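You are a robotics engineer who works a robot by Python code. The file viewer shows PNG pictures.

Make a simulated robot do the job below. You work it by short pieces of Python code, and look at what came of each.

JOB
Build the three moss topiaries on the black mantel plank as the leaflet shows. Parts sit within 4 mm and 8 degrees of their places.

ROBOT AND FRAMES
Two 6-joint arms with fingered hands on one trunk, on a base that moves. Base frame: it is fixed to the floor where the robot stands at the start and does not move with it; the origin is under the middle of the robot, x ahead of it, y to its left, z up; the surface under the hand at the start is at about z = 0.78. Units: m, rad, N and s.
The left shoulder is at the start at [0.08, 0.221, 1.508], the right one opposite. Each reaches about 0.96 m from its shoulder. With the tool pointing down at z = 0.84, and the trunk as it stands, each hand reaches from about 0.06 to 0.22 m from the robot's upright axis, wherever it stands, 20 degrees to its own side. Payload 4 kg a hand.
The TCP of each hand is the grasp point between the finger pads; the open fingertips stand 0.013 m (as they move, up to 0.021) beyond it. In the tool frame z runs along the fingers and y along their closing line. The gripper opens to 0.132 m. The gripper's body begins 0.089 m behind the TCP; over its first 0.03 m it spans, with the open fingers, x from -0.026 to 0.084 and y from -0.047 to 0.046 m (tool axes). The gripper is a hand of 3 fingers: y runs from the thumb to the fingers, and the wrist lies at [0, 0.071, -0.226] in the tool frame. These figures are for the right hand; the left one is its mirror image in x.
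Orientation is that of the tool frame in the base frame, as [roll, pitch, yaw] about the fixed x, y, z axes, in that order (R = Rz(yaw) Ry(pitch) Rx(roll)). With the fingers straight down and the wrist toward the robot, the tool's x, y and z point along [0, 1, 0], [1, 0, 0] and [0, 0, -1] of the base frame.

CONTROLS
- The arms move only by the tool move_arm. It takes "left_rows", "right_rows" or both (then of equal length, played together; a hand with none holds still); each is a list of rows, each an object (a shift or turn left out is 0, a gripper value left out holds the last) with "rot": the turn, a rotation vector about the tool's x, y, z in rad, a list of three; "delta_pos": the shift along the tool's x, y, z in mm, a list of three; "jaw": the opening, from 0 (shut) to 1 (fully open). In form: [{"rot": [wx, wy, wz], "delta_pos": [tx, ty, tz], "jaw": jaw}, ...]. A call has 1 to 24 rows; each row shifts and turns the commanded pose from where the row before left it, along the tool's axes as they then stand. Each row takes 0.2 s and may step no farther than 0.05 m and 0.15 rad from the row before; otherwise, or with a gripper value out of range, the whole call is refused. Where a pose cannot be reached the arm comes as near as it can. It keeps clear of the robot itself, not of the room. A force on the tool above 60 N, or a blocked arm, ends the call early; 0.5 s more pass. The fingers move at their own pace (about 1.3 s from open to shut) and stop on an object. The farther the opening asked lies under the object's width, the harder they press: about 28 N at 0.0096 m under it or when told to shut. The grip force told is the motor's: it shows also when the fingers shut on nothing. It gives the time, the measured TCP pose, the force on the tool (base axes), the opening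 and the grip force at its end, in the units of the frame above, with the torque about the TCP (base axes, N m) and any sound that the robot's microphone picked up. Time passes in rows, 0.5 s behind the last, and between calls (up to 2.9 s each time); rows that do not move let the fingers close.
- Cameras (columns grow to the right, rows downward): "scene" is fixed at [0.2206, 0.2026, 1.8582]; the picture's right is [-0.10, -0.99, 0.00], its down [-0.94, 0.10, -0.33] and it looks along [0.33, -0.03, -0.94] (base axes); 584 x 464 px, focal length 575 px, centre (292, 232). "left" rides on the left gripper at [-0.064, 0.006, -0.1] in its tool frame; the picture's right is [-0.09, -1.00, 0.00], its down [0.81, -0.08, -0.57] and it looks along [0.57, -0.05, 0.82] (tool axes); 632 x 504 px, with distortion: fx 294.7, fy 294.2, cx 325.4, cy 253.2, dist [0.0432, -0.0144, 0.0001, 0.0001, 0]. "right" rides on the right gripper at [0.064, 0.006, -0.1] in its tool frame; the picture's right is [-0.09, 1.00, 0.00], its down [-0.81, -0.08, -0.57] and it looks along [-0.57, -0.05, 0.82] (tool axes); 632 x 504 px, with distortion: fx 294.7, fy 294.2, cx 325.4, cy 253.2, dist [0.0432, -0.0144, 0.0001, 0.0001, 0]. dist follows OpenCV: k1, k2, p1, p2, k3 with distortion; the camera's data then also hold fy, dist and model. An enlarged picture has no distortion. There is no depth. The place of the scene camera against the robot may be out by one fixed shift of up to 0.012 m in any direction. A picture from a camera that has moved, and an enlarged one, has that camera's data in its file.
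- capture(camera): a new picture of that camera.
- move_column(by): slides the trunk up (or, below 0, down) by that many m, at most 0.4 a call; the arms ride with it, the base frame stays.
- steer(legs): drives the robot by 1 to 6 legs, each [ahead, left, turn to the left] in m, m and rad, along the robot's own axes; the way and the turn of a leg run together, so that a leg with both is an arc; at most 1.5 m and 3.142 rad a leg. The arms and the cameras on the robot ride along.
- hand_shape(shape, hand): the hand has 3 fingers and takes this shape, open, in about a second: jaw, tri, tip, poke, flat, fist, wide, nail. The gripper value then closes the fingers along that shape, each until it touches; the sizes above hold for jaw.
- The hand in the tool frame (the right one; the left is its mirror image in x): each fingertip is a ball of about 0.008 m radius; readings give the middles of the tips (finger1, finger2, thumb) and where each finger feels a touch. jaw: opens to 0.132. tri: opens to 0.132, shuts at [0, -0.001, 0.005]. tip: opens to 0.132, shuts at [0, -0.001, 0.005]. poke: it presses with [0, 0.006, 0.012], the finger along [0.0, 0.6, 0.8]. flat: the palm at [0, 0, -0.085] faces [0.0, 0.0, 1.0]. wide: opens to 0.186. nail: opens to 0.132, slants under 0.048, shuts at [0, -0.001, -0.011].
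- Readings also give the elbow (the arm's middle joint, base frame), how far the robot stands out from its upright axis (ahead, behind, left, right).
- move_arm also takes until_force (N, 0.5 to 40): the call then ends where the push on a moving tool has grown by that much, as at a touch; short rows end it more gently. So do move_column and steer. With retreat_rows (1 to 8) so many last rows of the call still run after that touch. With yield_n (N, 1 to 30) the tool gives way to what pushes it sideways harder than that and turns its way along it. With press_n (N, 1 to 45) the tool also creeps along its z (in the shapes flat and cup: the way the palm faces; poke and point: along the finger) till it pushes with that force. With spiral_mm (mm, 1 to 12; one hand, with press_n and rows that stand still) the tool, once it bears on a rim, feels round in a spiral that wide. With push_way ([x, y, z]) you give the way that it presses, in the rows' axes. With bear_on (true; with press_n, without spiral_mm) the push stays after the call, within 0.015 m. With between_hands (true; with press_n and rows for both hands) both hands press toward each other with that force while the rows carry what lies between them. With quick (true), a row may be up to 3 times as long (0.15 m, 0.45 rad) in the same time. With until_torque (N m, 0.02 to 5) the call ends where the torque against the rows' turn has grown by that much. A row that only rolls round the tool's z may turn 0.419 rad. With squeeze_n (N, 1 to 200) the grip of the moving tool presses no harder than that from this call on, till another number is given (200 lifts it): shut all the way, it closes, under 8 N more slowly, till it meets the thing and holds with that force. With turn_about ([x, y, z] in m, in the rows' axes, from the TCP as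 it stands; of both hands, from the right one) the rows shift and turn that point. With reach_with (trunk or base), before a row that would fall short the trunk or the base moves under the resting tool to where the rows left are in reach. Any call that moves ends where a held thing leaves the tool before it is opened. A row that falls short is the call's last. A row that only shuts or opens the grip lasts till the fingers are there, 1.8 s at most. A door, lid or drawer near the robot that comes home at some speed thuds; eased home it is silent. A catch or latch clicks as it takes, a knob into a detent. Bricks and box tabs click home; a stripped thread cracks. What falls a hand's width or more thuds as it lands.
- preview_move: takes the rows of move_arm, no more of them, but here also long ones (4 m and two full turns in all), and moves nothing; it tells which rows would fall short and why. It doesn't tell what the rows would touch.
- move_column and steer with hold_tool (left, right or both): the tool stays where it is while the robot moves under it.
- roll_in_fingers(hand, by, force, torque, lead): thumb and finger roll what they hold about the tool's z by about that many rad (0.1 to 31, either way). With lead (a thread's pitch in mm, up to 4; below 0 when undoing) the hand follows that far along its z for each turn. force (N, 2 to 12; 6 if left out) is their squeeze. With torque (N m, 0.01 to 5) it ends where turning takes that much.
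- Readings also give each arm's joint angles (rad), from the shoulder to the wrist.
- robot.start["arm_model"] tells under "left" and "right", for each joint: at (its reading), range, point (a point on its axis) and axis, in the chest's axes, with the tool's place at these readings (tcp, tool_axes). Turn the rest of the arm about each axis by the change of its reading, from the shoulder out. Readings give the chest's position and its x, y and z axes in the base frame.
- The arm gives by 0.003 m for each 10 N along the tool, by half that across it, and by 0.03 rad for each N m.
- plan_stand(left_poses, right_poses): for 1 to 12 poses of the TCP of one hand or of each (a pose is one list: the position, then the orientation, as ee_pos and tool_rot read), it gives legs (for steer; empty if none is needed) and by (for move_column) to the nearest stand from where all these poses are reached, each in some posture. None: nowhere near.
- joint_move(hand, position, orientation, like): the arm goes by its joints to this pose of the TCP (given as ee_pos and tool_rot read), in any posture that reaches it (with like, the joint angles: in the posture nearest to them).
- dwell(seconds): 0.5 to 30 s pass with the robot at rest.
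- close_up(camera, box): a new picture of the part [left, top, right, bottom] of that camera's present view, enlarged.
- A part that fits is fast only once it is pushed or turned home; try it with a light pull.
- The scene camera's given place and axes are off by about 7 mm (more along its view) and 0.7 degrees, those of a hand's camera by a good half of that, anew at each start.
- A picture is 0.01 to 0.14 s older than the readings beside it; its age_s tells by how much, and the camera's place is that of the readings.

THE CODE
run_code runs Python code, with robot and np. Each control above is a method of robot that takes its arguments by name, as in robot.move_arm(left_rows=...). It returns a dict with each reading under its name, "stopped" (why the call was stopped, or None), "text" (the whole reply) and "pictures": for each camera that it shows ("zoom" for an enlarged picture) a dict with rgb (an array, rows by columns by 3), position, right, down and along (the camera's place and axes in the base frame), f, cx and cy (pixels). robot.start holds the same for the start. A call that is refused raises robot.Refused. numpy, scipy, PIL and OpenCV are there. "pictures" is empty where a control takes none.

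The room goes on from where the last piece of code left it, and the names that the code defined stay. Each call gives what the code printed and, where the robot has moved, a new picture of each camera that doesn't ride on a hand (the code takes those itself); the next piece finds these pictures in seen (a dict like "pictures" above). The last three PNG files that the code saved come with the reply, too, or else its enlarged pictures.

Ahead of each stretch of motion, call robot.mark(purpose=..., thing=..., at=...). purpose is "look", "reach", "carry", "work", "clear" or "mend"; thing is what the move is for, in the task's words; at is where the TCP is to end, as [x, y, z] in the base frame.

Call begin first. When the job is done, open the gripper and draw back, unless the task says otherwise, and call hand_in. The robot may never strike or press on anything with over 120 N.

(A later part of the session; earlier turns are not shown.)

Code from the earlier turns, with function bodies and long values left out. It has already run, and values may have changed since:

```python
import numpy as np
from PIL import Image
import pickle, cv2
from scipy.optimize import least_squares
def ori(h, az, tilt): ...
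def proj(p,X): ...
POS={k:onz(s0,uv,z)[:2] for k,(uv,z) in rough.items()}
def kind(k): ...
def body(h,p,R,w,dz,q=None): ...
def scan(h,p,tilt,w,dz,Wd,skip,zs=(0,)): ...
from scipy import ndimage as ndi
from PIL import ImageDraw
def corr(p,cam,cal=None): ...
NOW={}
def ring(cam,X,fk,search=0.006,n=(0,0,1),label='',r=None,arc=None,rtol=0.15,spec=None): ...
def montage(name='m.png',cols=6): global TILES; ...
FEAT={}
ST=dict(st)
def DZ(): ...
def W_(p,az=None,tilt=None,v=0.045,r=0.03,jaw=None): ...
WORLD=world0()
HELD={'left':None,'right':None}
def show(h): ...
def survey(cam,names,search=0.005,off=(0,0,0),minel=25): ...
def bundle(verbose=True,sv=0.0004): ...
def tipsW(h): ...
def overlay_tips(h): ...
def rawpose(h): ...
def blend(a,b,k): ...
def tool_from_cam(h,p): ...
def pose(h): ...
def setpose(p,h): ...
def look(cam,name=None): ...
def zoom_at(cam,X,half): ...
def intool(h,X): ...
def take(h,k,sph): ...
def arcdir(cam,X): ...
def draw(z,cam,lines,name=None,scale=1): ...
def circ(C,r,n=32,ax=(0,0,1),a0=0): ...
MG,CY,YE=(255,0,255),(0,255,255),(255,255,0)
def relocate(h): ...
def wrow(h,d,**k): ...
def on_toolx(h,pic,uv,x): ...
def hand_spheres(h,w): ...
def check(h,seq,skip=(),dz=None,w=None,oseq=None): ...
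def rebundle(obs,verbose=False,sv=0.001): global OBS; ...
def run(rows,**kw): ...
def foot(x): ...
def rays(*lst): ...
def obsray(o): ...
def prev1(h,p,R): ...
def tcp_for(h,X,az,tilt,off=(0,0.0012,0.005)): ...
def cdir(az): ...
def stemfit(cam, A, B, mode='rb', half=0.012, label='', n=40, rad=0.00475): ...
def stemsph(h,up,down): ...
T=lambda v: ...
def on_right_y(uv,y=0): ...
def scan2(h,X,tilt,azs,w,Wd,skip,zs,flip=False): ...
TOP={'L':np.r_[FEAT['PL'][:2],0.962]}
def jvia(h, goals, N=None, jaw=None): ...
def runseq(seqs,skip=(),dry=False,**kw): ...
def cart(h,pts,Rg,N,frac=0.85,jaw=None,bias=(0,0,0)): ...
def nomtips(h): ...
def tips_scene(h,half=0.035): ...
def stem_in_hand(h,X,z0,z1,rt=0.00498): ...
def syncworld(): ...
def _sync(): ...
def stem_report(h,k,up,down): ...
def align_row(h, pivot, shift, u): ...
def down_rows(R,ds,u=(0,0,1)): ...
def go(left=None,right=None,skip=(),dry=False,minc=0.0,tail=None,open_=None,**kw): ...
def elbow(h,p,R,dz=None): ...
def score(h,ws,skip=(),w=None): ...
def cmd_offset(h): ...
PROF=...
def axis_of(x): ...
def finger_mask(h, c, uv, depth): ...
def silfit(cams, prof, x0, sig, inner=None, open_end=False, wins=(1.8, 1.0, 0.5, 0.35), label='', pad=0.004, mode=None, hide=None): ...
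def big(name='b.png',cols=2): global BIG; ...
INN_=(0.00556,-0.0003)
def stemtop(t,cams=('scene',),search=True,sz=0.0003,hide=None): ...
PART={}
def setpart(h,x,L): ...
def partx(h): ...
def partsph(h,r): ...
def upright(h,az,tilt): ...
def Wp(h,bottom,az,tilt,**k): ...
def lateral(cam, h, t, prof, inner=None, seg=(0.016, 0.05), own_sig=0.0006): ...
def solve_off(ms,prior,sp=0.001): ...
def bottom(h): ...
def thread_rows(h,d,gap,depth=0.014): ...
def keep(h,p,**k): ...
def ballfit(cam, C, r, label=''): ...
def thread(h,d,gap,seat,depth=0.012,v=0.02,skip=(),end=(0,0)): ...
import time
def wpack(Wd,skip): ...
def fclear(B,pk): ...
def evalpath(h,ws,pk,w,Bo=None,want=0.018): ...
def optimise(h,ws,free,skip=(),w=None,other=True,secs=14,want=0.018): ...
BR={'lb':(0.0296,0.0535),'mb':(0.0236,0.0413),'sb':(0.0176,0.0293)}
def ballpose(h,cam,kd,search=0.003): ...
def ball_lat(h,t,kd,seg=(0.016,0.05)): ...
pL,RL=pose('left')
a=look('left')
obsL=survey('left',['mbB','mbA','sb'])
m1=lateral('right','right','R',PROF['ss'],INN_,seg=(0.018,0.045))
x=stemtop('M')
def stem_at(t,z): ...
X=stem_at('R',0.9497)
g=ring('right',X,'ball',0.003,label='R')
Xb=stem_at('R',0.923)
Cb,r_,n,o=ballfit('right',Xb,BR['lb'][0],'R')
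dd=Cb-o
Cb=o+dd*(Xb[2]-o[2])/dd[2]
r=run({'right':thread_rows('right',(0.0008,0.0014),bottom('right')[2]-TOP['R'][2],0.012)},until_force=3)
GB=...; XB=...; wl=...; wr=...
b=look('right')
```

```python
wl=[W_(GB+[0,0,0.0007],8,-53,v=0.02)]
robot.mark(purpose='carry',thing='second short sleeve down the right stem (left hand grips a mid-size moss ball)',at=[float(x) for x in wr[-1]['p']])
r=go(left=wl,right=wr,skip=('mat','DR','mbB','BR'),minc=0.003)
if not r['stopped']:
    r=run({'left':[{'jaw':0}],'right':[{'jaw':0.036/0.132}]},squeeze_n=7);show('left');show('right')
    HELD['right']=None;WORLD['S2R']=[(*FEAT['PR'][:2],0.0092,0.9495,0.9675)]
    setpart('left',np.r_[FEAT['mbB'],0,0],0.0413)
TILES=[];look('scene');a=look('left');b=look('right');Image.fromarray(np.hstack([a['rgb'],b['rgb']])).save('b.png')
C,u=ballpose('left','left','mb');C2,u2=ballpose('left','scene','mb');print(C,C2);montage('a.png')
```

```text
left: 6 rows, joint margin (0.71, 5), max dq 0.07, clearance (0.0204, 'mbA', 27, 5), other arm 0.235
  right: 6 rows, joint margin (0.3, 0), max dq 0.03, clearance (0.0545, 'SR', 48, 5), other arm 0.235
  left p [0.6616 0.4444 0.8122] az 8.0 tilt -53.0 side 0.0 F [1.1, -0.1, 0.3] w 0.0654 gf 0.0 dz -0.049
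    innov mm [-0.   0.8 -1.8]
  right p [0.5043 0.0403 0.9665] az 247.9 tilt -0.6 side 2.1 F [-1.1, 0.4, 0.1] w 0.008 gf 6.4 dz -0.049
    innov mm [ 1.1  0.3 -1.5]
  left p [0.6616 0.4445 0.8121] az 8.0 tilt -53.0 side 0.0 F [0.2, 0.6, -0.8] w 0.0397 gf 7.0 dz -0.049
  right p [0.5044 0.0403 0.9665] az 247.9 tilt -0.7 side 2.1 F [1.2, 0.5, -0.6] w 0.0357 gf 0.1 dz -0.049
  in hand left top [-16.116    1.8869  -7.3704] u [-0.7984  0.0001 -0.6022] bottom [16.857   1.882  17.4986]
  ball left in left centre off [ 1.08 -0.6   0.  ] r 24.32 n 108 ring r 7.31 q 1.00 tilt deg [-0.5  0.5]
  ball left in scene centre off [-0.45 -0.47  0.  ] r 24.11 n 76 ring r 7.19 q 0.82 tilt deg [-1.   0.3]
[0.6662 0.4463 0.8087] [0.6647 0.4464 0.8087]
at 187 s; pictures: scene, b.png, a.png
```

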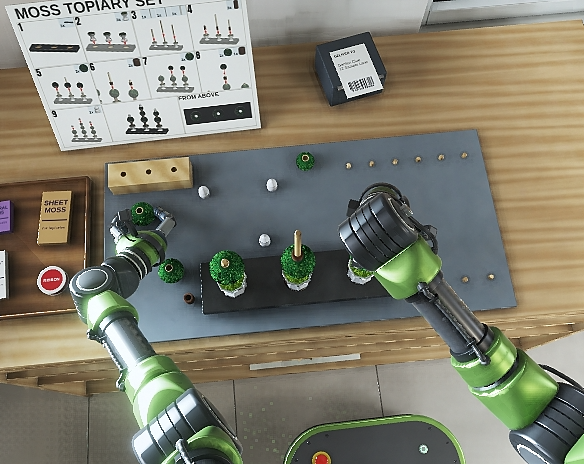

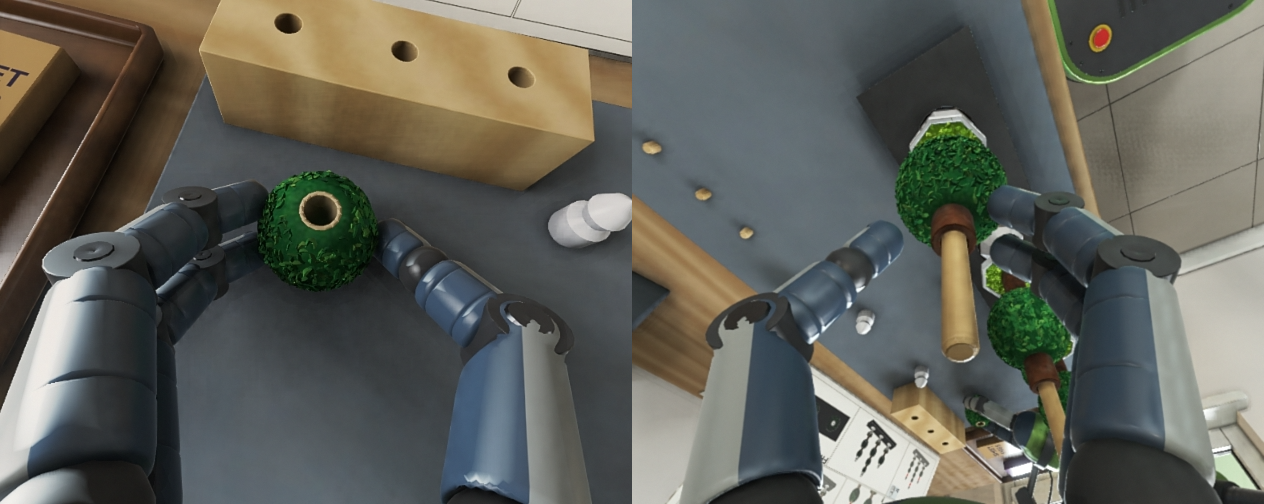

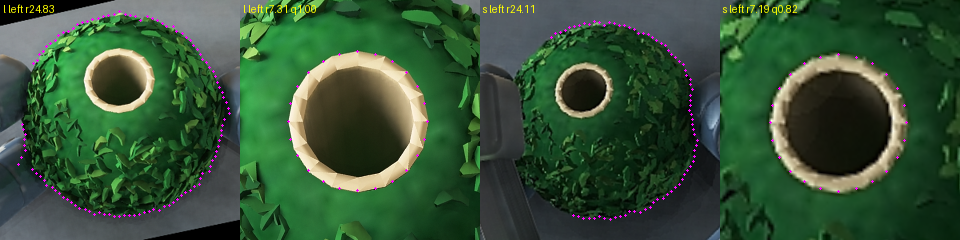

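```python
g=ring('left',partx('left')[:3],'ball',0.003);o=NOW['left']['position'];Tt=o+(g['C']-o)*0.00717/g['r'];print(Tt,(Tt-FEAT['mbB'])*1000)
setpart('left',np.r_[Tt,0,0],0.0413)
take('left','mbB',[(*(PART['left']['top']-PART['left']['u']*0.02065),0.0236)])
Wf={k:v for k,v in WORLD.items() if k not in('mbA','ssA')}
for t in 'MR':Wf['B2'+t]=[('sph',(*FEAT['P'+t][:2],0.988),0.0236)]
Wf['S3M']=[(*FEAT['PM'][:2],0.0092,1.009,1.027)]
t0=time.time()
for h in('left','right'):
  for dz in(-0.05,-0.11,-0.17):
    for tl in(-50,-25,0,20,40):
        a=scan(h,[*FEAT['sb'][:2],0.807],tl,0.054,dz,Wf,('sb','mat'))
        if a.strip(' .x')=='':continue
        print(h,dz,'%4d'%tl,'sb',a,'| M',scan(h,[*TOP['M'][:2],0],tl,0.054,dz,Wf,('DM','S3M','B2M'),zs=(1.098,1.046)))
print(time.time()-t0)
```

```text
[0.6651 0.4464 0.8313] [-0.0674 -0.4316  1.8778]
  in hand left top [-17.6054   1.4363  -8.6596] u [-0.7982  0.0001 -0.6024] bottom [15.3615  1.4314 16.2175]
left -0.11  -50 sb xxx.x. ...... ...... ....0x  | M ..9999 ...... ...... .....9 
left -0.11  -25 sb xxxxx2 ...... ...... .....x  | M .99999 ...... ...... ...... 
left -0.11    0 sb ...xx. xx0... ...... ......  | M ....9. .9.... ...... ...... 
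left -0.11   20 sb ...... .xxxxx 3..... ......  | M ...... 9999.. ...... ...... 
left -0.17  -50 sb xxxx.x ...... ...... ...0xx  | M ...999 9..... ...... ...... 
left -0.17  -25 sb xxxxx. 0..... ...... ....1x  | M ...... ...... ...... ...... 
left -0.17    0 sb .xxxx. xxxx0. ...... ......  | M ...... ...... ...... ...... 
left -0.17   20 sb ....1x .xxxxx 12.... ......  | M ...... ...... ...... ...... 
left -0.17   40 sb ...... 20xxxx xxx... ......  | M .....9 999... ...... ...... 
right -0.11  -50 sb x0.... ...... ...... ......  | M 99999. ...... ...... 9..999 
right -0.11   40 sb ...... ...... ...x0. ......  | M 9..... ...... ..9999 899..9 
right -0.17  -50 sb x13... ...... ...... .....x  | M 99999. ...... ...... 9..999 
right -0.17  -25 sb 23.... ...... ...... ....xx  | M 999... ...... ...... 9..999 
right -0.17   20 sb ...... ...... ....02 7.....  | M ...... ...... ....99 999..9 
right -0.17   40 sb ...... ...... .xxxx4 ......  | M ...... ...... ..9999 8999.. 
0.9527008533477783
at 187 s; pictures: 763_zoom.png
```

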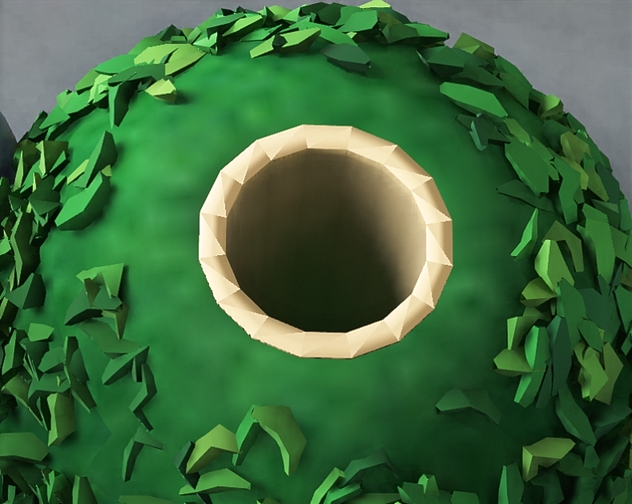

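```python
Wg=dict(Wf);Wg['B3M']=[('sph',(*FEAT['PM'][:2],1.0415),0.0176)];Wg.pop('sb')
for h in('left','right'):
  for dz in(-0.02,-0.05,-0.08,-0.11,-0.14,-0.17):
    print(h,dz,' | '.join(k+' '+scan(h,[*POS[k][:2],0.805],0,0.036,dz,Wg,(k,'mat')) for k in('fA','fB','fC')))
    print(h,dz,' | '.join(t+'  '+scan(h,[*TOP[t][:2],0],0,0.036,dz,Wg,('D'+t,'B3M'),zs=(TOP[t][2]+0.025,TOP[t][2]+0.004)) for t in 'LMR'))
z=zoom_at('left',np.r_[POS['fA'][:2],0.803],0.022);Image.fromarray(z['rgb']).save('a.png')
z=zoom_at('right',np.r_[POS['fC'][:2],0.803],0.03);Image.fromarray(z['rgb']).save('b.png')
print({k:v for k,v in ST.items() if 'stand' in k})
```

```text
left -0.02 fA ...... .0.... ...... ......  | fB .....2 .x.... ...... ......  | fC 310xxx .xxxxx xxx... ...023 
left -0.02 L  .11111 ..1111 1..... ......  | M  .7777. .777.. ...... ......  | R  1111.. 1111.. ...... .....1 
left -0.05 fA ....44 20xx.. ...... ......  | fB ...520 .xxx.. ...... ......  | fC 310xxx .xxxxx xxxxxx xxx023 
left -0.05 L  .11111 ..1111 1..... ......  | M  ..777. .777.. ...... ......  | R  1111.. 1111.. ...... ...... 
left -0.08 fA ...344 2.xxx. ...... ......  | fB ..630x .xxxx. ...... ......  | fC 310xxx .xxxxx xxxx.. ...023 
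left -0.08 L  ..1111 ..1111 ...... ......  | M  ...77. .77... ...... ......  | R  1111.. 111... ...... ...... 
left -0.11 fA ..2344 2.xxxx ...... ......  | fB .642xx .xxxxx ...... ......  | fC 310xxx .xxxxx xxx... ....23 
left -0.11 L  ..1111 ..1111 ...... ......  | M  ....7. .7.... ...... ......  | R  .111.. 111... ...... ...... 
left -0.14 fA .02344 2.xxxx 1..... ......  | fB 6431xx .xxxxx x..... ......  | fC 310xxx .xxxxx xx.... .....3 
left -0.14 L  ...111 ..111. ...... ......  | M  ...... ...... ...... ......  | R  .111.. 11.... ...... ...... 
left -0.17 fA x02344 2.xxxx 12.... ......  | fB 4331xx .xxxxx xx.... .....5  | fC 310xxx .xxxxx xx.... .....2 
left -0.17 L  ...111 ..111. ...... ......  | M  ...... ...... ...... ......  | R  ..11.. 1..... ...... ...... 
right -0.02 fA ...... ...... ...... ......  | fB ...... ...... ...... ......  | fC ...... ...... ...... ...... 
right -0.02 L  1111.. ...... ....11 111.11  | M  777... ...... ....77 777.77  | R  11.... ...... ...111 11.111 
right -0.05 fA ...... ...... ...... ......  | fB ...... ...... ...... ......  | fC ...... ...... ...... ...... 
right -0.05 L  11111. ...... ...111 111.11  | M  777... ...... ....77 777.77  | R  11.... ...... ...111 11.111 
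right -0.08 fA ...... ...... ...... ......  | fB ...... ...... ...... ......  | fC ...... ...... ...... ..x.x. 
right -0.08 L  11111. ...... ..1111 111.11  | M  77.... ...... ....77 77..77  | R  1..... ...... ....11 11.111 
right -0.11 fA ...... ...... ...... ......  | fB ...... ...... ...... ......  | fC ...... ...... ...... xxx.xx 
right -0.11 L  111111 ...... ..1111 111.11  | M  77.... ...... .....7 77..77  | R  1..... ...... ....11 11.111 
right -0.14 fA ...... ...... ...... ......  | fB ...... ...... ...... ......  | fC 0..... ...... .....x xxx.xx 
right -0.14 L  11111. ...... ...111 111.11  | M  7..... ...... .....7 77..77  | R  ...... ...... .....1 11..11 
right -0.17 fA ...... ...... ...... ......  | fB ...... ...... ...... ......  | fC x0.... ...... ....xx xxx.xx 
right -0.17 L  11111. ...... ...111 111..1  | M  7..... ...... ...... 77..77  | R  ...... ...... .....1 11..11 
{'stands out': [0.683, 0.29, 0.546, 0.319]}
at 187 s; pictures: a.png, b.png
```

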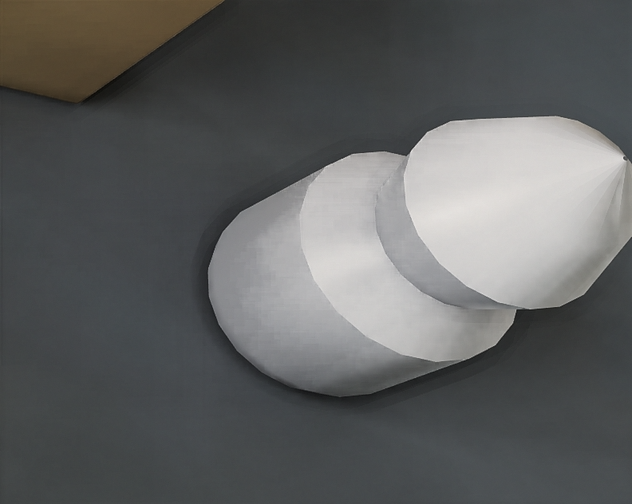

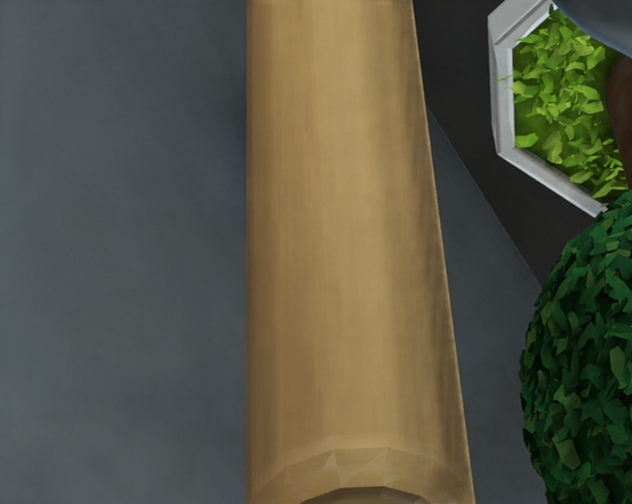

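```python
ZFA=zoom_at('left',np.r_[POS['fA'][:2],0.803],0.028);ZFA=corr(ZFA,'left')
print('ssA',[scan('left',[*FEAT['ssA'][:2],0.804],0,0.034,dz,{k:v for k,v in WORLD.items() if k!='mbA'},('ssA','mat'),zs=(0,0.03)) for dz in(-0.05,-0.17)])
pL=pose('left')[0];pR,RR=pose('right')
wl=[keep('left',pL+[0,0,0.03],v=0.02,r=0.015),W_([0.60,0.36,1.03],2,-53),Wp('left',TOP['M']+[0.008,0.03,0.04],358,-53),Wp('left',TOP['M']+[0,0,0.008],358,-53,v=0.025)]
wr=[keep('right',pR+cdir(248)*0.035+[0,0,0.012],v=0.025,r=0.02),W_([0.57,-0.10,1.02],265,30,v=0.035,jaw=0.056)]
wl=optimise('left',wl,[1],skip=('mat',),secs=6,other=False)
print(go(left=wl,right=wr,skip=('mat',),dry=True,minc=0.004))
scan2('left',TOP['M'],-53,(345,355,5,15),0.066,WORLD,('DM','S2M'),(1.10,1.05,0.992))
```

```text
ssA ['xxxxx1 0.xxxx xxxx.. ...... ', '..xxx1 0.xxxx xx.... ...... ']
  opt left 121 {'rows': 12.1, 'clear': 0.0051, 'lack': 0.0, 'margin': 0.12, 'elbow': 0.214, 'other': 1.0} [([0.55, 0.252, 1.041], -23, -53)]
  left: 14 rows, joint margin (0.12, 11), max dq 0.22, clearance (0.0051, 'DM', 48, 13), other arm 0.204
  right: 14 rows, joint margin (0.21, 13), max dq 0.11, clearance (0.005, 'S2R', 1, 1), other arm 0.193
  preview: every row is in reach
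True
-53 345  | [ 2.37  1.01 -1.6   1.1 ] (0.1002, 'DR', 2) | [ 2.26  1.01 -1.51  0.96] (0.0714, 'DR', 2) | [ 2.12  1.03 -1.42  0.8 ] (0.0339, 'BM', 0)
-53 355  | [ 2.42  0.85 -1.41  1.23] (0.0989, 'DR', 2) | [ 2.31  0.88 -1.3   1.1 ] (0.0685, 'DR', 5) | [ 2.16  0.93 -1.18  0.95] (0.0341, 'BM', 0)
-53 5  | [ 2.45  0.63 -1.22  1.43] (0.0989, 'DR', 2) | [ 2.34  0.68 -1.09  1.31] (0.0648, 'DR', 8) | [ 2.19  0.75 -0.95  1.17] (0.0342, 'BM', 0)
-53 15  | [ 2.45  0.35 -1.09  1.69] (0.0993, 'DR', 5) | [ 2.34  0.39 -0.93  1.62] (0.0629, 'DR', 8) | [ 2.19  0.46 -0.76  1.52] (0.0343, 'BM', 0)
at 187 s; pictures: scene, 766_zoom.png
```

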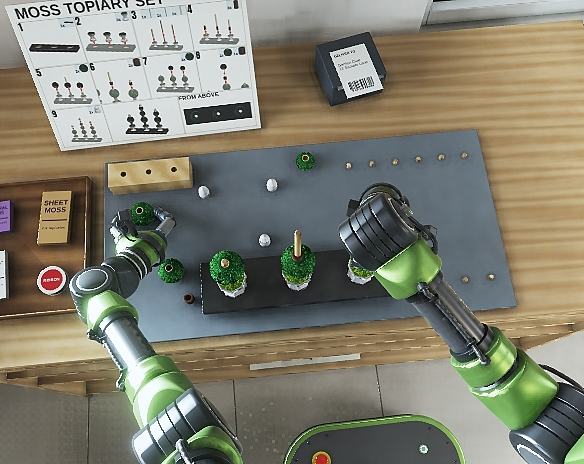

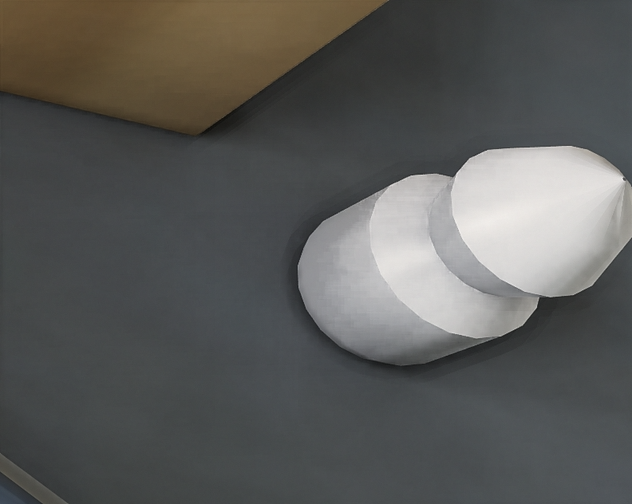

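```python
wl=[keep('left',pL+[0,0,0.03],v=0.02,r=0.015),W_([0.565,0.28,1.04],352,-53),Wp('left',TOP['M']+[0.006,0.022,0.028],348,-53),Wp('left',TOP['M']+[0,0,0.008],348,-53,v=0.025)]
wr=[keep('right',pR+cdir(248)*0.035+[0,0,0.018],v=0.025,r=0.02),W_([0.57,-0.10,1.02],265,30,v=0.035,jaw=0.056)]
print(evalpath('left',wl,wpack(WORLD,('mat',)),0.04))
if go(left=wl,right=wr,skip=('mat',),dry=True,minc=0.004):
    robot.mark(purpose='carry',thing='mid-size moss ball to the middle stem',at=[float(x) for x in wl[-1]['p']])
    r=go(left=wl,right=wr,skip=('mat',),minc=0.004)
    TILES=[];BIG=[]
    look('scene');a=look('left');b=look('right');Image.fromarray(np.hstack([a['rgb'],b['rgb']])).save('b.png')
    C,u=ballpose('left','scene','mb');B=C-u*0.02065;pr=(TOP['M']-B)[:2];print(pr*1000)
    montage('a.png')
```

```text
(np.float64(16.386264240010533), {'rows': 11.7, 'clear': 0.0051, 'lack': 0.0, 'margin': 0.18, 'elbow': 0.214, 'other': 1.0})
  left: 14 rows, joint margin (0.18, 12), max dq 0.24, clearance (0.0051, 'DM', 48, 13), other arm 0.208
  right: 14 rows, joint margin (0.21, 13), max dq 0.11, clearance (0.0054, 'S2R', 1, 1), other arm 0.197
  preview: every row is in reach
  left: 14 rows, joint margin (0.18, 12), max dq 0.24, clearance (0.0051, 'DM', 48, 13), other arm 0.208
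  right: 14 rows, joint margin (0.21, 13), max dq 0.11, clearance (0.0054, 'S2R', 1, 1), other arm 0.197
  left p [0.4958 0.1585 1.1004] az 348.1 tilt -52.9 side -0.1 F [0.1, 0.1, -0.8] w 0.0403 gf 7.4 dz -0.051
    innov mm [-1.   1.8 -2.2]
  right p [ 0.5705 -0.0997  1.02  ] az 265.0 tilt 30.0 side 0.0 F [0.5, -0.5, 0.8] w 0.0554 gf 0.1 dz -0.051
    innov mm [2.1 1.3 0.1]
  ball left in scene centre off [-1.6  -0.51  0.  ] r 23.85 n 56 ring r 7.15 q 0.86 tilt deg [-0.3  0.7]
[1.8378 0.1542]
at 191 s; pictures: scene, b.png, a.png
```

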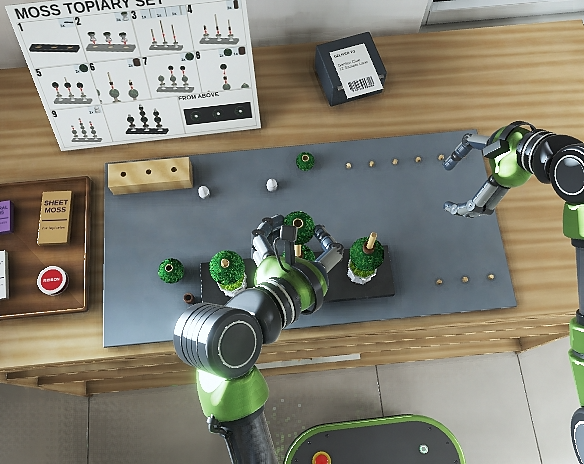

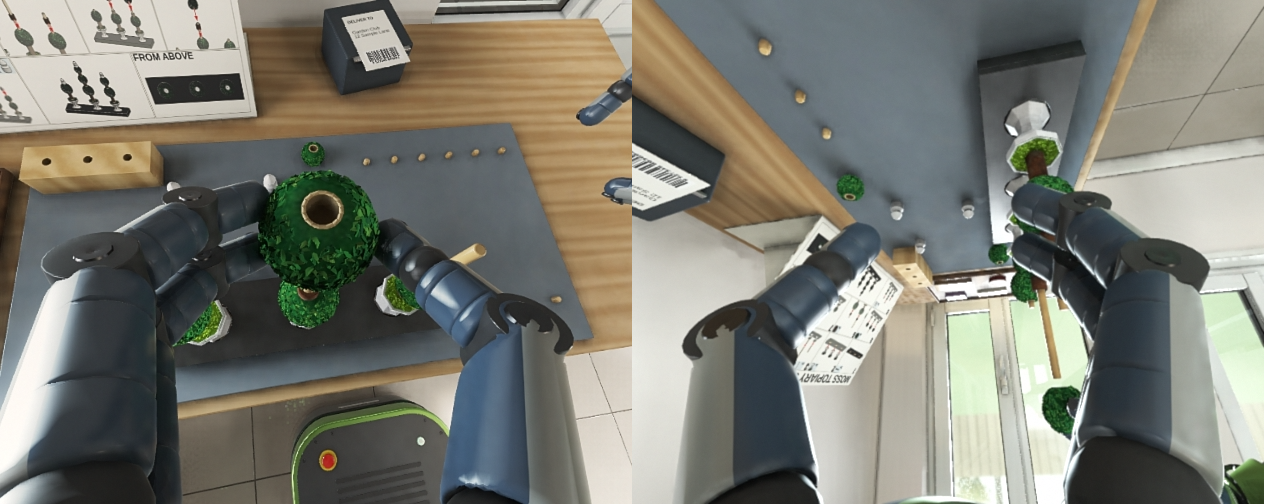

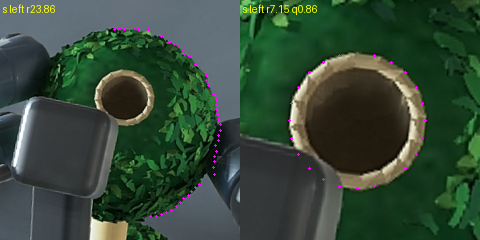

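```python
TILES=[];BIG=[]
def side_ball(cam,h,t,kd):
    x=partx(h);L=PART[h]['L'];u=axis_of(x);C0=x[:3]-u*L/2
    Cb,r,n,o=ballfit(cam,C0,BR[kd][0],h)
    xs=silfit([cam],PROF['dow'],[*TOP[t],0,0],[0.002,0.002,0.002,0.005,0.005],open_end=True,label='stem '+t)
    v=(TOP[t]-o);v[2]=0;D=np.linalg.norm(v);v/=D;sd=np.array([-v[1],v[0],0])
    A=o+(xs[:3]-o)*D/((xs[:3]-o)@v);Cc=o+(Cb-o)*D/((Cb-o)@v);B=Cc-u*L/2
    print('  side',sd[:2],'stem-ball %.2f mm, gap %.2f, r %.2f n %d'%((A-B)@sd*1000,(B-A)[2]*1000,r*1000,n),'stem off map',(A-TOP[t])*1000)
    return sd[:2],(A-B)@sd,(B-A)[2]
ms=side_ball('right','left','M','mb');print(pr@ms[0]*1000,bottom('left')[2]-TOP['M'][2])
z=zoom_at('right',TOP['M']+[0,0,0.02],0.04);Image.fromarray(z['rgb']).save('b.png');montage('a.png')
```

```text
fit stem M top [0.5009 0.1587 1.071 ] tilt deg [-0.1 -0. ] moved mm [0.9 0.1 0. ] inliers [(1.0, 40)]
  side [-0.9905 -0.1375] stem-ball -0.91 mm, gap 4.87, r 22.96 n 49 stem off map [0.8737 0.1213 0.0018]
-1.8415716057245135 0.006808608335119093
at 191 s; pictures: b.png, a.png
```

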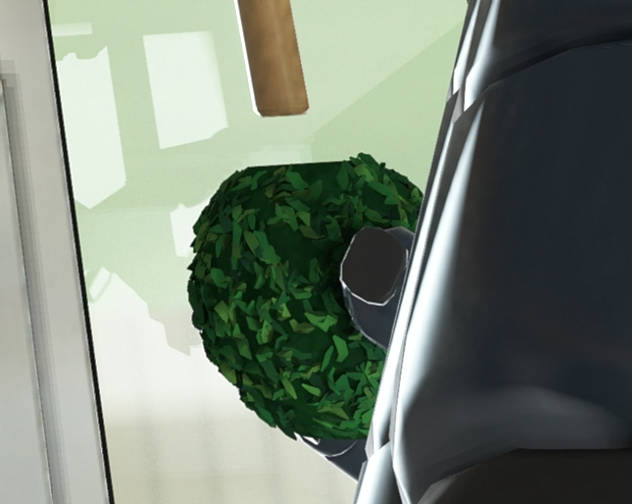

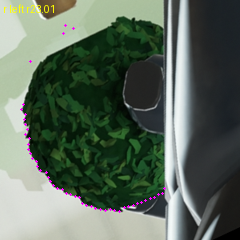

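```python
TILES=[]
def side_dark(cam,h,t,kd,half=0.045):
    x=partx(h);L=PART[h]['L'];u=axis_of(x);C0=x[:3]-u*L/2;r=BR[kd][0]
    X=(C0+TOP[t])/2;z=zoom_at(cam,X,half);c=corr(z,cam);o=c['position'];im=z['rgb'].astype(float)
    v=(TOP[t]-o);v[2]=0;D=np.linalg.norm(v);v/=D;sd=np.array([-v[1],v[0],0])
    s=0.0001;n=int(half*2/s);a=(np.arange(n)-n/2)*s;A,Z=np.meshgrid(a,-a);P=X+A[...,None]*sd+Z[...,None]*np.array([0,0,1.])
    uv=proj(c,P.reshape(-1,3)).reshape(n,n,2);out=cv2.remap(z['rgb'],uv[...,0].astype(np.float32),uv[...,1].astype(np.float32),cv2.INTER_LINEAR)
    return out,X,sd,s,n
out,X,sd,s,n=side_dark('right','left','M','mb')
g=ndi.gaussian_filter(out.astype(float).mean(2),1);m=g<115
C0=partx('left')[:3]-np.array([0,0,0.02065]);c0=np.array([n/2+(C0-X)@sd/s,n/2-(C0-X)[2]/s])
th=np.radians(np.arange(0,360,2.));rr=np.arange(180,290);v=ndi.map_coordinates(m.astype(float),[c0[1]+np.sin(th)[:,None]*rr,c0[0]+np.cos(th)[:,None]*rr],order=1);ok=(v[:,-15:].mean(1)<0.1)&(v[:,:10].mean(1)>0.8)&(abs(np.sin(th))<0.75);e=180+v.sum(1)
ex,ey=c0[0]+e*np.cos(th),c0[1]+e*np.sin(th)
for fixr in(None,236):
    q=least_squares(lambda a:np.hypot(ex[ok]-a[0],ey[ok]-a[1])-(fixr or a[2]),[*c0,236],loss='cauchy',f_scale=4).x;print(q,c0,ok.sum())
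I=Image.fromarray(out);d=ImageDraw.Draw(I)
for a,b in zip(ex[ok],ey[ok]):d.ellipse([a-2,b-2,a+2,b+2],fill=MG)
d.line([q[0],0,q[0],n],fill=YE);I.save('b.png');print(sd)
```

```text
[457.2081 324.6127 237.323 ] [450.4352 312.2078] 54
[455.8193 324.9112 236.    ] [450.4352 312.2078] 54
[-0.9905 -0.1375  0.    ]
at 191 s; pictures: b.png
```

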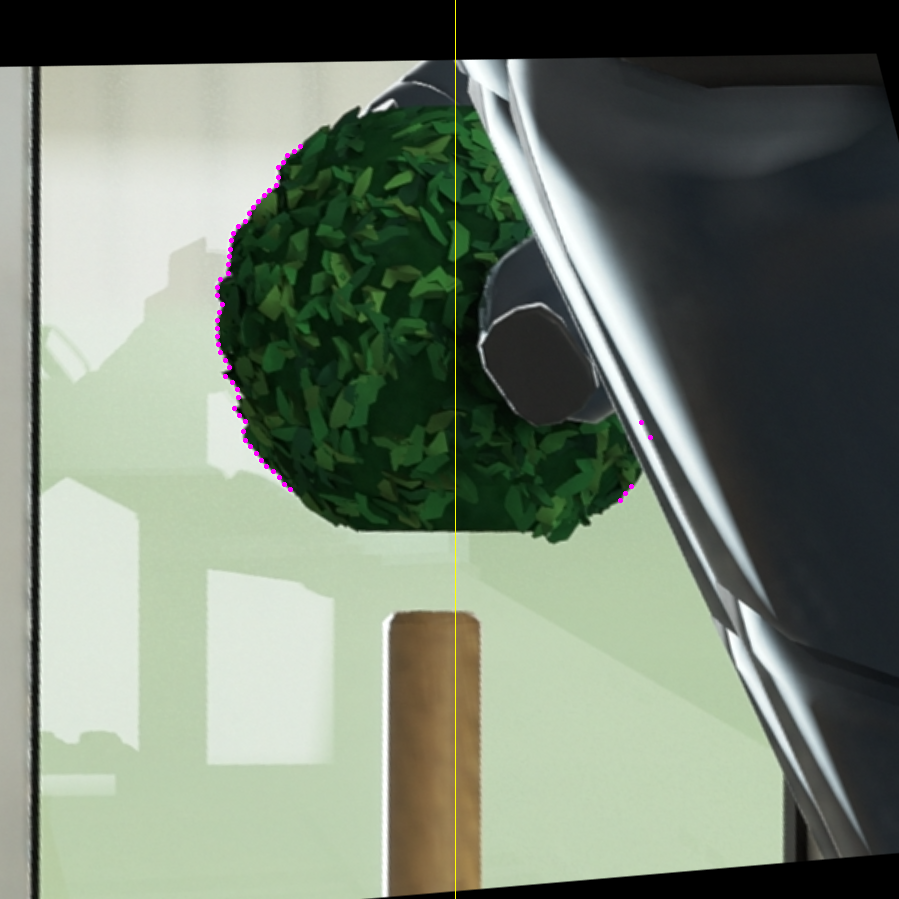

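```python
robot.mark(purpose='carry',thing='mid-size moss ball down the middle stem',at=[0.4985,0.159,0.99])
ok=thread('left',(0.0022,0.0002),0.008,0.9675+0.0012-0.001,v=0.018,skip=('DM','S2M'),end=(0.0004,0.0002));print(ok,bottom('left'))
TILES=[];look('scene');a=look('left');b=look('right');Image.fromarray(np.hstack([a['rgb'],b['rgb']])).save('b.png')
Wd=dict(WORLD);Wd['B2M']=[('sph',(*FEAT['PM'][:2],0.988),0.0236)]
XA=np.r_[FEAT['mbA'][:2],FEAT['mbA'][2]-0.02065]
for tl in(-15,0,15):scan2('left',XA,tl,(35,45,55,65),0.066,Wd,('mbA','mat'),(XA[2],XA[2]+0.04))
for tl in(-15,0,15):scan2('left',TOP['R'],tl,(10,20,30,45),0.064,Wd,('DR','S2R'),(1.05,0.989))
```

```text
left p [0.4979 0.1587 1.0799] az 347.9 tilt -53.0 side 0.0 F [0.2, 0.5, 0.4] w 0.0403 gf 6.3 dz -0.051
  left: 7 rows, joint margin (0.25, 0), max dq 0.04, clearance (0.0122, 'BM', 48, 6), other arm 0.195
  left p [0.4983 0.1589 0.9898] az 347.8 tilt -53.0 side 0.1 F [-0.8, -0.1, -0.6] w 0.0403 gf 6.8 dz -0.051
    innov mm [-0.4 -0.3  0.8]
True [0.5022 0.1595 0.9678]
-15 35  | [ 1.41  0.7  -1.25  1.47] (0.0152, 'plank', 5) | [ 1.54  0.68 -1.34  1.55] (0.0359, 'BL', 21)
-15 45  | [ 1.44  0.64 -1.13  1.64] (0.0231, 'plank', 5) | [ 1.57  0.62 -1.22  1.72] (0.0342, 'BL', 27)
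-15 55  | [ 1.46  0.56 -1.01  1.84] (0.0206, 'BL', 27) | [ 1.59  0.52 -1.11  1.91] (0.0284, 'BL', 27)
-15 65  | [ 1.47  0.43 -0.91  2.07] (0.0171, 'BL', 27) | [ 1.6   0.4  -1.02  2.13] (0.0253, 'BL', 27)
0 35  | [ 1.2   0.7  -1.44  1.6 ] (0.0179, 'plank', 5) | [ 1.34  0.69 -1.53  1.68] (0.0383, 'plank', 2)
0 45  | [ 1.25  0.69 -1.33  1.75] (0.0252, 'plank', 2) | [ 1.39  0.67 -1.43  1.83] (0.0427, 'plank', 2)
0 55  | [ 1.3   0.65 -1.23  1.91] (0.0274, 'ssA', 0) | [ 1.43  0.63 -1.33  1.99] (0.0464, 'ssA', 0)
0 65  | [ 1.34  0.6  -1.13  2.08] (0.0202, 'ssA', 0) | [ 1.47  0.57 -1.23  2.16] (0.042, 'ssA', 0)
15 35  | [ 0.85  0.72 -1.54  1.67] (0.018, 'plank', 2) | [ 1.03  0.72 -1.65  1.77] (0.0383, 'plank', 2)
15 45  | [ 0.94  0.74 -1.46  1.81] (0.0252, 'plank', 2) | [ 1.11  0.74 -1.56  1.9 ] (0.0427, 'plank', 2)
15 55  | [ 1.02  0.75 -1.37  1.95] (0.028, 'ssA', 0) | [ 1.18  0.74 -1.47  2.04] (0.0478, 'plank', 2)
15 65  | [ 1.1   0.74 -1.28  2.1 ] (0.0209, 'ssA', 0) | [ 1.25  0.72 -1.38  2.18] (0.0448, 'ssA', 0)
-15 10  | [ 2.14  0.48 -1.66  2.19] (0.0547, 'DM', 10) | [ 2.04  0.48 -1.49  2.1 ] (0.0373, 'BR', 0)
-15 20  | [ 2.15  0.35 -1.59  2.34] (0.0569, 'DM', 7) | [ 2.05  0.36 -1.42  2.28] (0.0373, 'BR', 0)
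-15 30  | [ 2.15  0.21 -1.54  2.51] (0.0614, 'DM', 7) | [ 2.05  0.22 -1.36  2.47] (0.0373, 'BR', 0)
-15 45  | [ 2.14 -0.   -1.52  2.76] (0.0712, 'DM', 7) | [ 2.03 -0.   -1.33  2.76] (0.0373, 'BR', 0)
0 10  | [ 1.99  0.64 -1.82  2.32] (0.0524, 'DM', 10) | [ 1.89  0.62 -1.69  2.22] (0.0398, 'B2M', 7)
0 20  | [ 2.02  0.55 -1.75  2.45] (0.0531, 'DM', 10) | [ 1.92  0.54 -1.6   2.36] (0.04, 'BR', 0)
0 30  | [ 2.05  0.45 -1.68  2.59] (0.0564, 'DM', 10) | [ 1.95  0.45 -1.52  2.51] (0.04, 'BR', 0)
0 45  | [ 2.08  0.28 -1.61  2.81] (0.0652, 'DM', 10) | [ 1.98  0.28 -1.44  2.76] (0.04, 'BR', 0)
15 10  | [ 1.79  0.8  -1.93  2.44] (0.0511, 'DM', 10) | [ 1.69  0.76 -1.81  2.32] (0.0373, 'BR', 1)
15 20  | [ 1.84  0.74 -1.85  2.56] (0.0486, 'DM', 13) | [ 1.74  0.72 -1.72  2.45] (0.0373, 'B2M', 7)
15 30  | [ 1.9   0.67 -1.77  2.68] (0.0493, 'DM', 13) | [ 1.8   0.66 -1.64  2.58] (0.0373, 'BR', 1)
15 45  | [ 1.98  0.54 -1.66  2.88] (0.0556, 'DM', 16) | [ 1.88  0.54 -1.52  2.79] (0.0373, 'BR', 1)
at 195 s; pictures: scene, b.png
```

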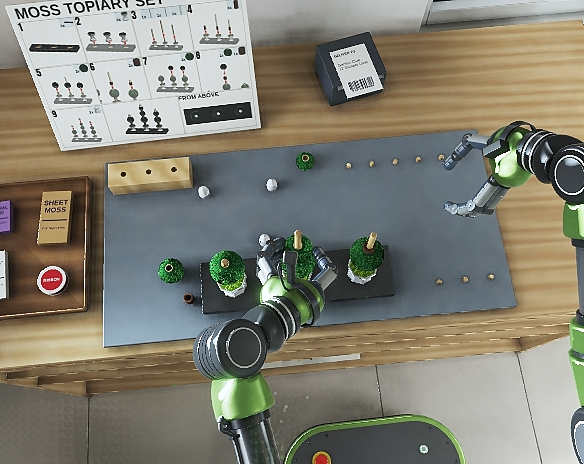

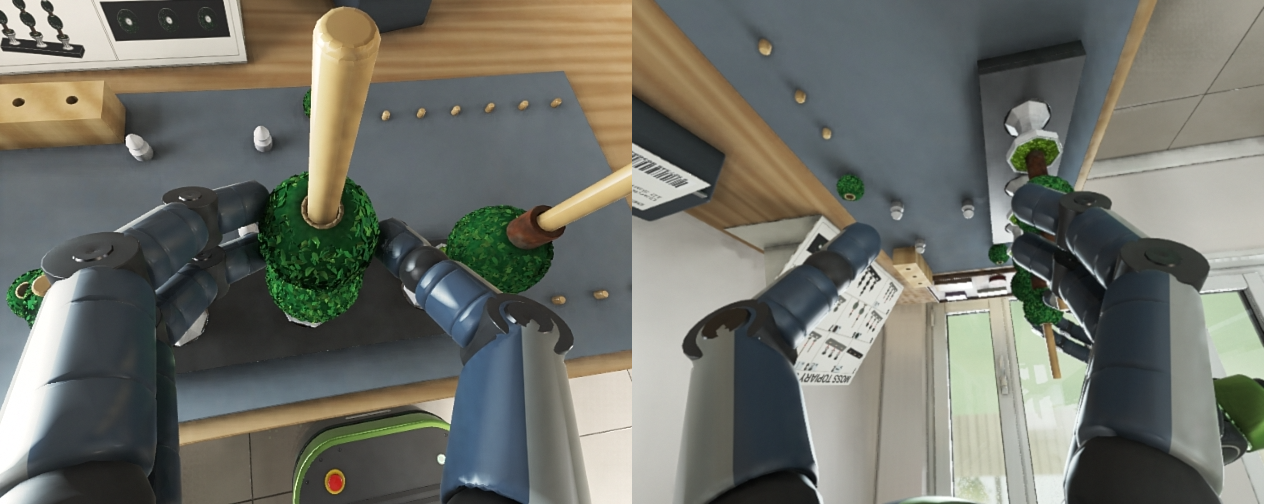

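```python
x=stemtop('R');print(x,(x-TOP['R'])*1000);TOP['R']=x
HELD['left']=None;WORLD['B2M']=[('sph',(*FEAT['PM'][:2],0.988),0.0236)]
pL,RL=pose('left');GA=tcp_for('left',XA+[0,0,0.042],45,0,off=(0,0.002,0.0048))
wl=[keep('left',pL-RL[:,2]*0.042,v=0.025,r=0.02),W_([0.47,0.27,1.025],20,-30),W_([0.535,0.385,0.94],42,-5),W_(GA,45,0,v=0.035)]
wl=optimise('left',wl,[1,2],skip=('mat',),w=0.066,secs=12)
if go(left=wl,open_=0.066,skip=('mat',),dry=True,minc=0.007):
    robot.mark(purpose='reach',thing='second mid-size moss ball',at=[float(x) for x in GA])
    r=go(left=wl,open_=0.066,skip=('mat',),minc=0.007)
    TILES=[];look('scene');a=look('left');Image.fromarray(a['rgb']).save('b.png')
    obs=survey('left',['mbA','ssA']);montage('a.png')
```

```text
fit stem R top [0.501  0.0407 1.0211] tilt deg [0.3 0.7] moved mm [ 0.6 -0.3  0. ] inliers [(1.0, 63)]
[0.501  0.0407 1.0211] [1.4082 1.4639 0.011 ]
  opt left 186 {'rows': 11.7, 'clear': 0.0102, 'lack': 0.0009, 'margin': 0.19, 'elbow': 0.197, 'other': 0.188} [([0.464, 0.295, 1.054], 20, -30), ([0.538, 0.394, 0.881], 44, -7)]
  left: 14 rows, joint margin (0.19, 5), max dq 0.20, clearance (0.0117, 'B2M', 1, 0), other arm 0.193
  preview: every row is in reach
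  left: 14 rows, joint margin (0.19, 5), max dq 0.20, clearance (0.0117, 'B2M', 1, 0), other arm 0.193
  left p [0.5438 0.3935 0.8559] az 45.1 tilt 0.0 side 0.0 F [0.5, -0.2, 0.5] w 0.0652 gf 0.0 dz -0.050
    innov mm [-1.   0.3  1.1]
  left mbA [0.5428 0.3948 0.8294] d [ 0.0929 -0.0089] r 7.12 q 1.00
  left ssA [0.4883 0.3657 0.806 ] d [0.1518 0.1103] r 5.58 q 0.93
at 199 s; pictures: scene, b.png, a.png
```

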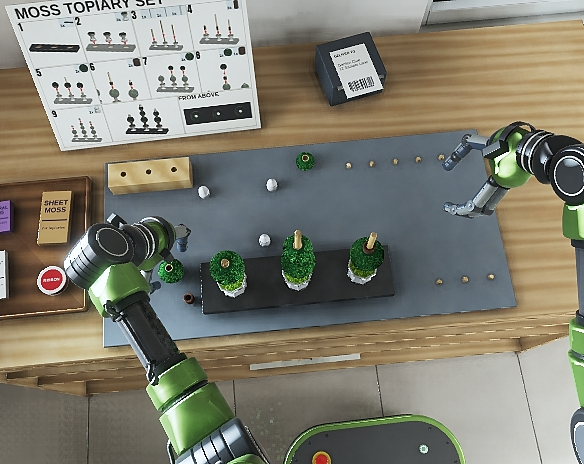

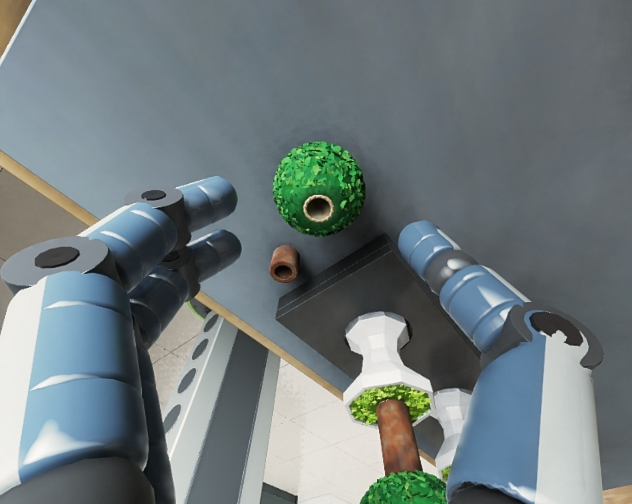

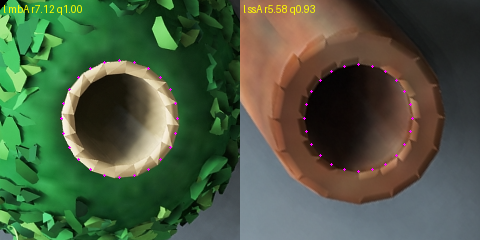

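```python
rebundle(obs);XA=np.r_[FEAT['mbA'][:2],FEAT['mbA'][2]-0.02065]
TILES=[]
for t in 'MR':
    x=stemtop(t);print(t,x,(x-TOP[t])*1000);TOP[t]=x
GA=tcp_for('left',XA,45,0,off=(0,0.0018,0.0048))
robot.mark(purpose='reach',thing='second mid-size moss ball',at=[float(x) for x in GA])
r=go(left=[W_(GA,45,0,v=0.022)],skip=('mat','mbA'),minc=0.004,tail=[{'jaw':0}],squeeze_n=7)
setpart('left',np.r_[FEAT['mbA'],0,0],0.0413)
look('scene');a=look('left');Image.fromarray(a['rgb']).save('b.png')
C,u=ballpose('left','left','mb');montage('a.png')
```

```text
relocate left [-0.1  0.   0.1 -0.   0.1  0.2]
  fit stem M top [0.5002 0.1585 1.071 ] tilt deg [-0.4 -0.1] moved mm [0.7 0.2 0. ] inliers [(1.0, 61)]
M [0.5002 0.1585 1.071 ] [ 0.1594 -0.0861  0.0008]
  fit stem R top [0.501  0.0408 1.021 ] tilt deg [0.2 0.7] moved mm [ 0.6 -0.2 -0. ] inliers [(1.0, 63)]
R [0.501  0.0408 1.021 ] [-0.0043  0.0475 -0.0031]
  left: 3 rows, joint margin (0.62, 0), max dq 0.06, clearance (0.0252, 'plank', 2, 2), other arm 0.333
  left p [0.5439 0.3936 0.8137] az 45.0 tilt 0.0 side 0.0 F [-0.5, 0.0, -0.2] w 0.0404 gf 7.1 dz -0.050
    innov mm [-0.5  0.4  1.3]
  in hand left top [ -0.0035   1.7508 -15.7375] u [ 0.0002  0.0001 -1.    ] bottom [-0.0107  1.7451 25.5625]
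  ball left in left centre off [0.05 0.17 0.  ] r 24.03 n 105 ring r 7.12 q 0.98 tilt deg [-0.2 -0.6]
at 202 s; pictures: scene, b.png, a.png
```

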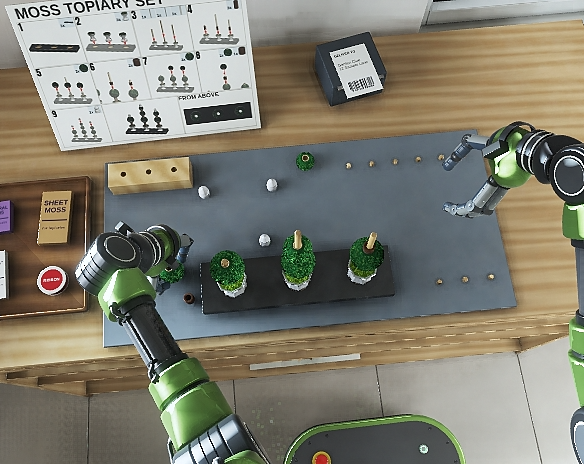

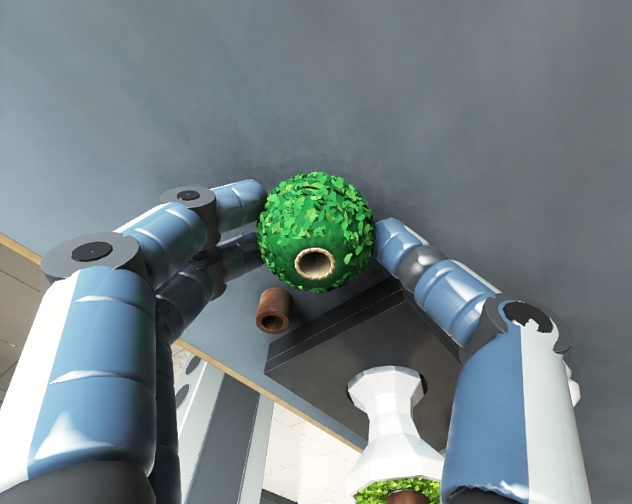

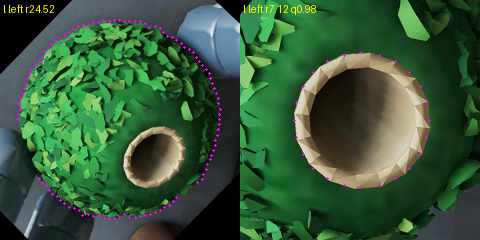

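```python
take('left','mbA',[(*(PART['left']['top']-PART['left']['u']*0.02065),0.0236)])
pL=pose('left')[0]
wl=[keep('left',pL+[0,0,0.03],v=0.02,r=0.015),W_([0.585,0.27,1.02],35,0),W_([0.585,0.13,1.07],28,0),Wp('left',TOP['R']+[0.012,0.008,0.026],25,0),Wp('left',TOP['R']+[0,0,0.008],25,0,v=0.025)]
wl=optimise('left',wl,[1,2],skip=('mat',),secs=12,want=0.022)
if go(left=wl,skip=('mat',),dry=True,minc=0.004):
    robot.mark(purpose='carry',thing='second mid-size moss ball to the right stem',at=[float(x) for x in wl[-1]['p']])
    r=go(left=wl,skip=('mat',),minc=0.004)
    TILES=[];BIG=[]
    look('scene');a=look('left');b=look('right');Image.fromarray(np.hstack([a['rgb'],b['rgb']])).save('b.png')
    out,X,sd,s,n=side_dark('right','left','R','mb');Image.fromarray(out).save('a.png')
```

```text
opt left 202 {'rows': 12.0, 'clear': 0.0051, 'lack': 0.0, 'margin': 0.25, 'elbow': 1.0, 'other': 0.08} [([0.58, 0.285, 0.946], 18, 0), ([0.567, 0.094, 1.048], 19, 0)]
  left: 14 rows, joint margin (0.25, 10), max dq 0.12, clearance (0.0051, 'DR', 48, 13), other arm 0.080
  preview: every row is in reach
  left: 14 rows, joint margin (0.25, 10), max dq 0.12, clearance (0.0051, 'DR', 48, 13), other arm 0.080
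  left p [0.5018 0.039  1.0544] az 25.0 tilt -0.1 side 0.0 F [0.7, -1.5, 0.0] w 0.0395 gf 7.4 dz -0.050
    innov mm [ 0.2 -0.6 -0.7]
at 205 s; pictures: scene, b.png, a.png
```

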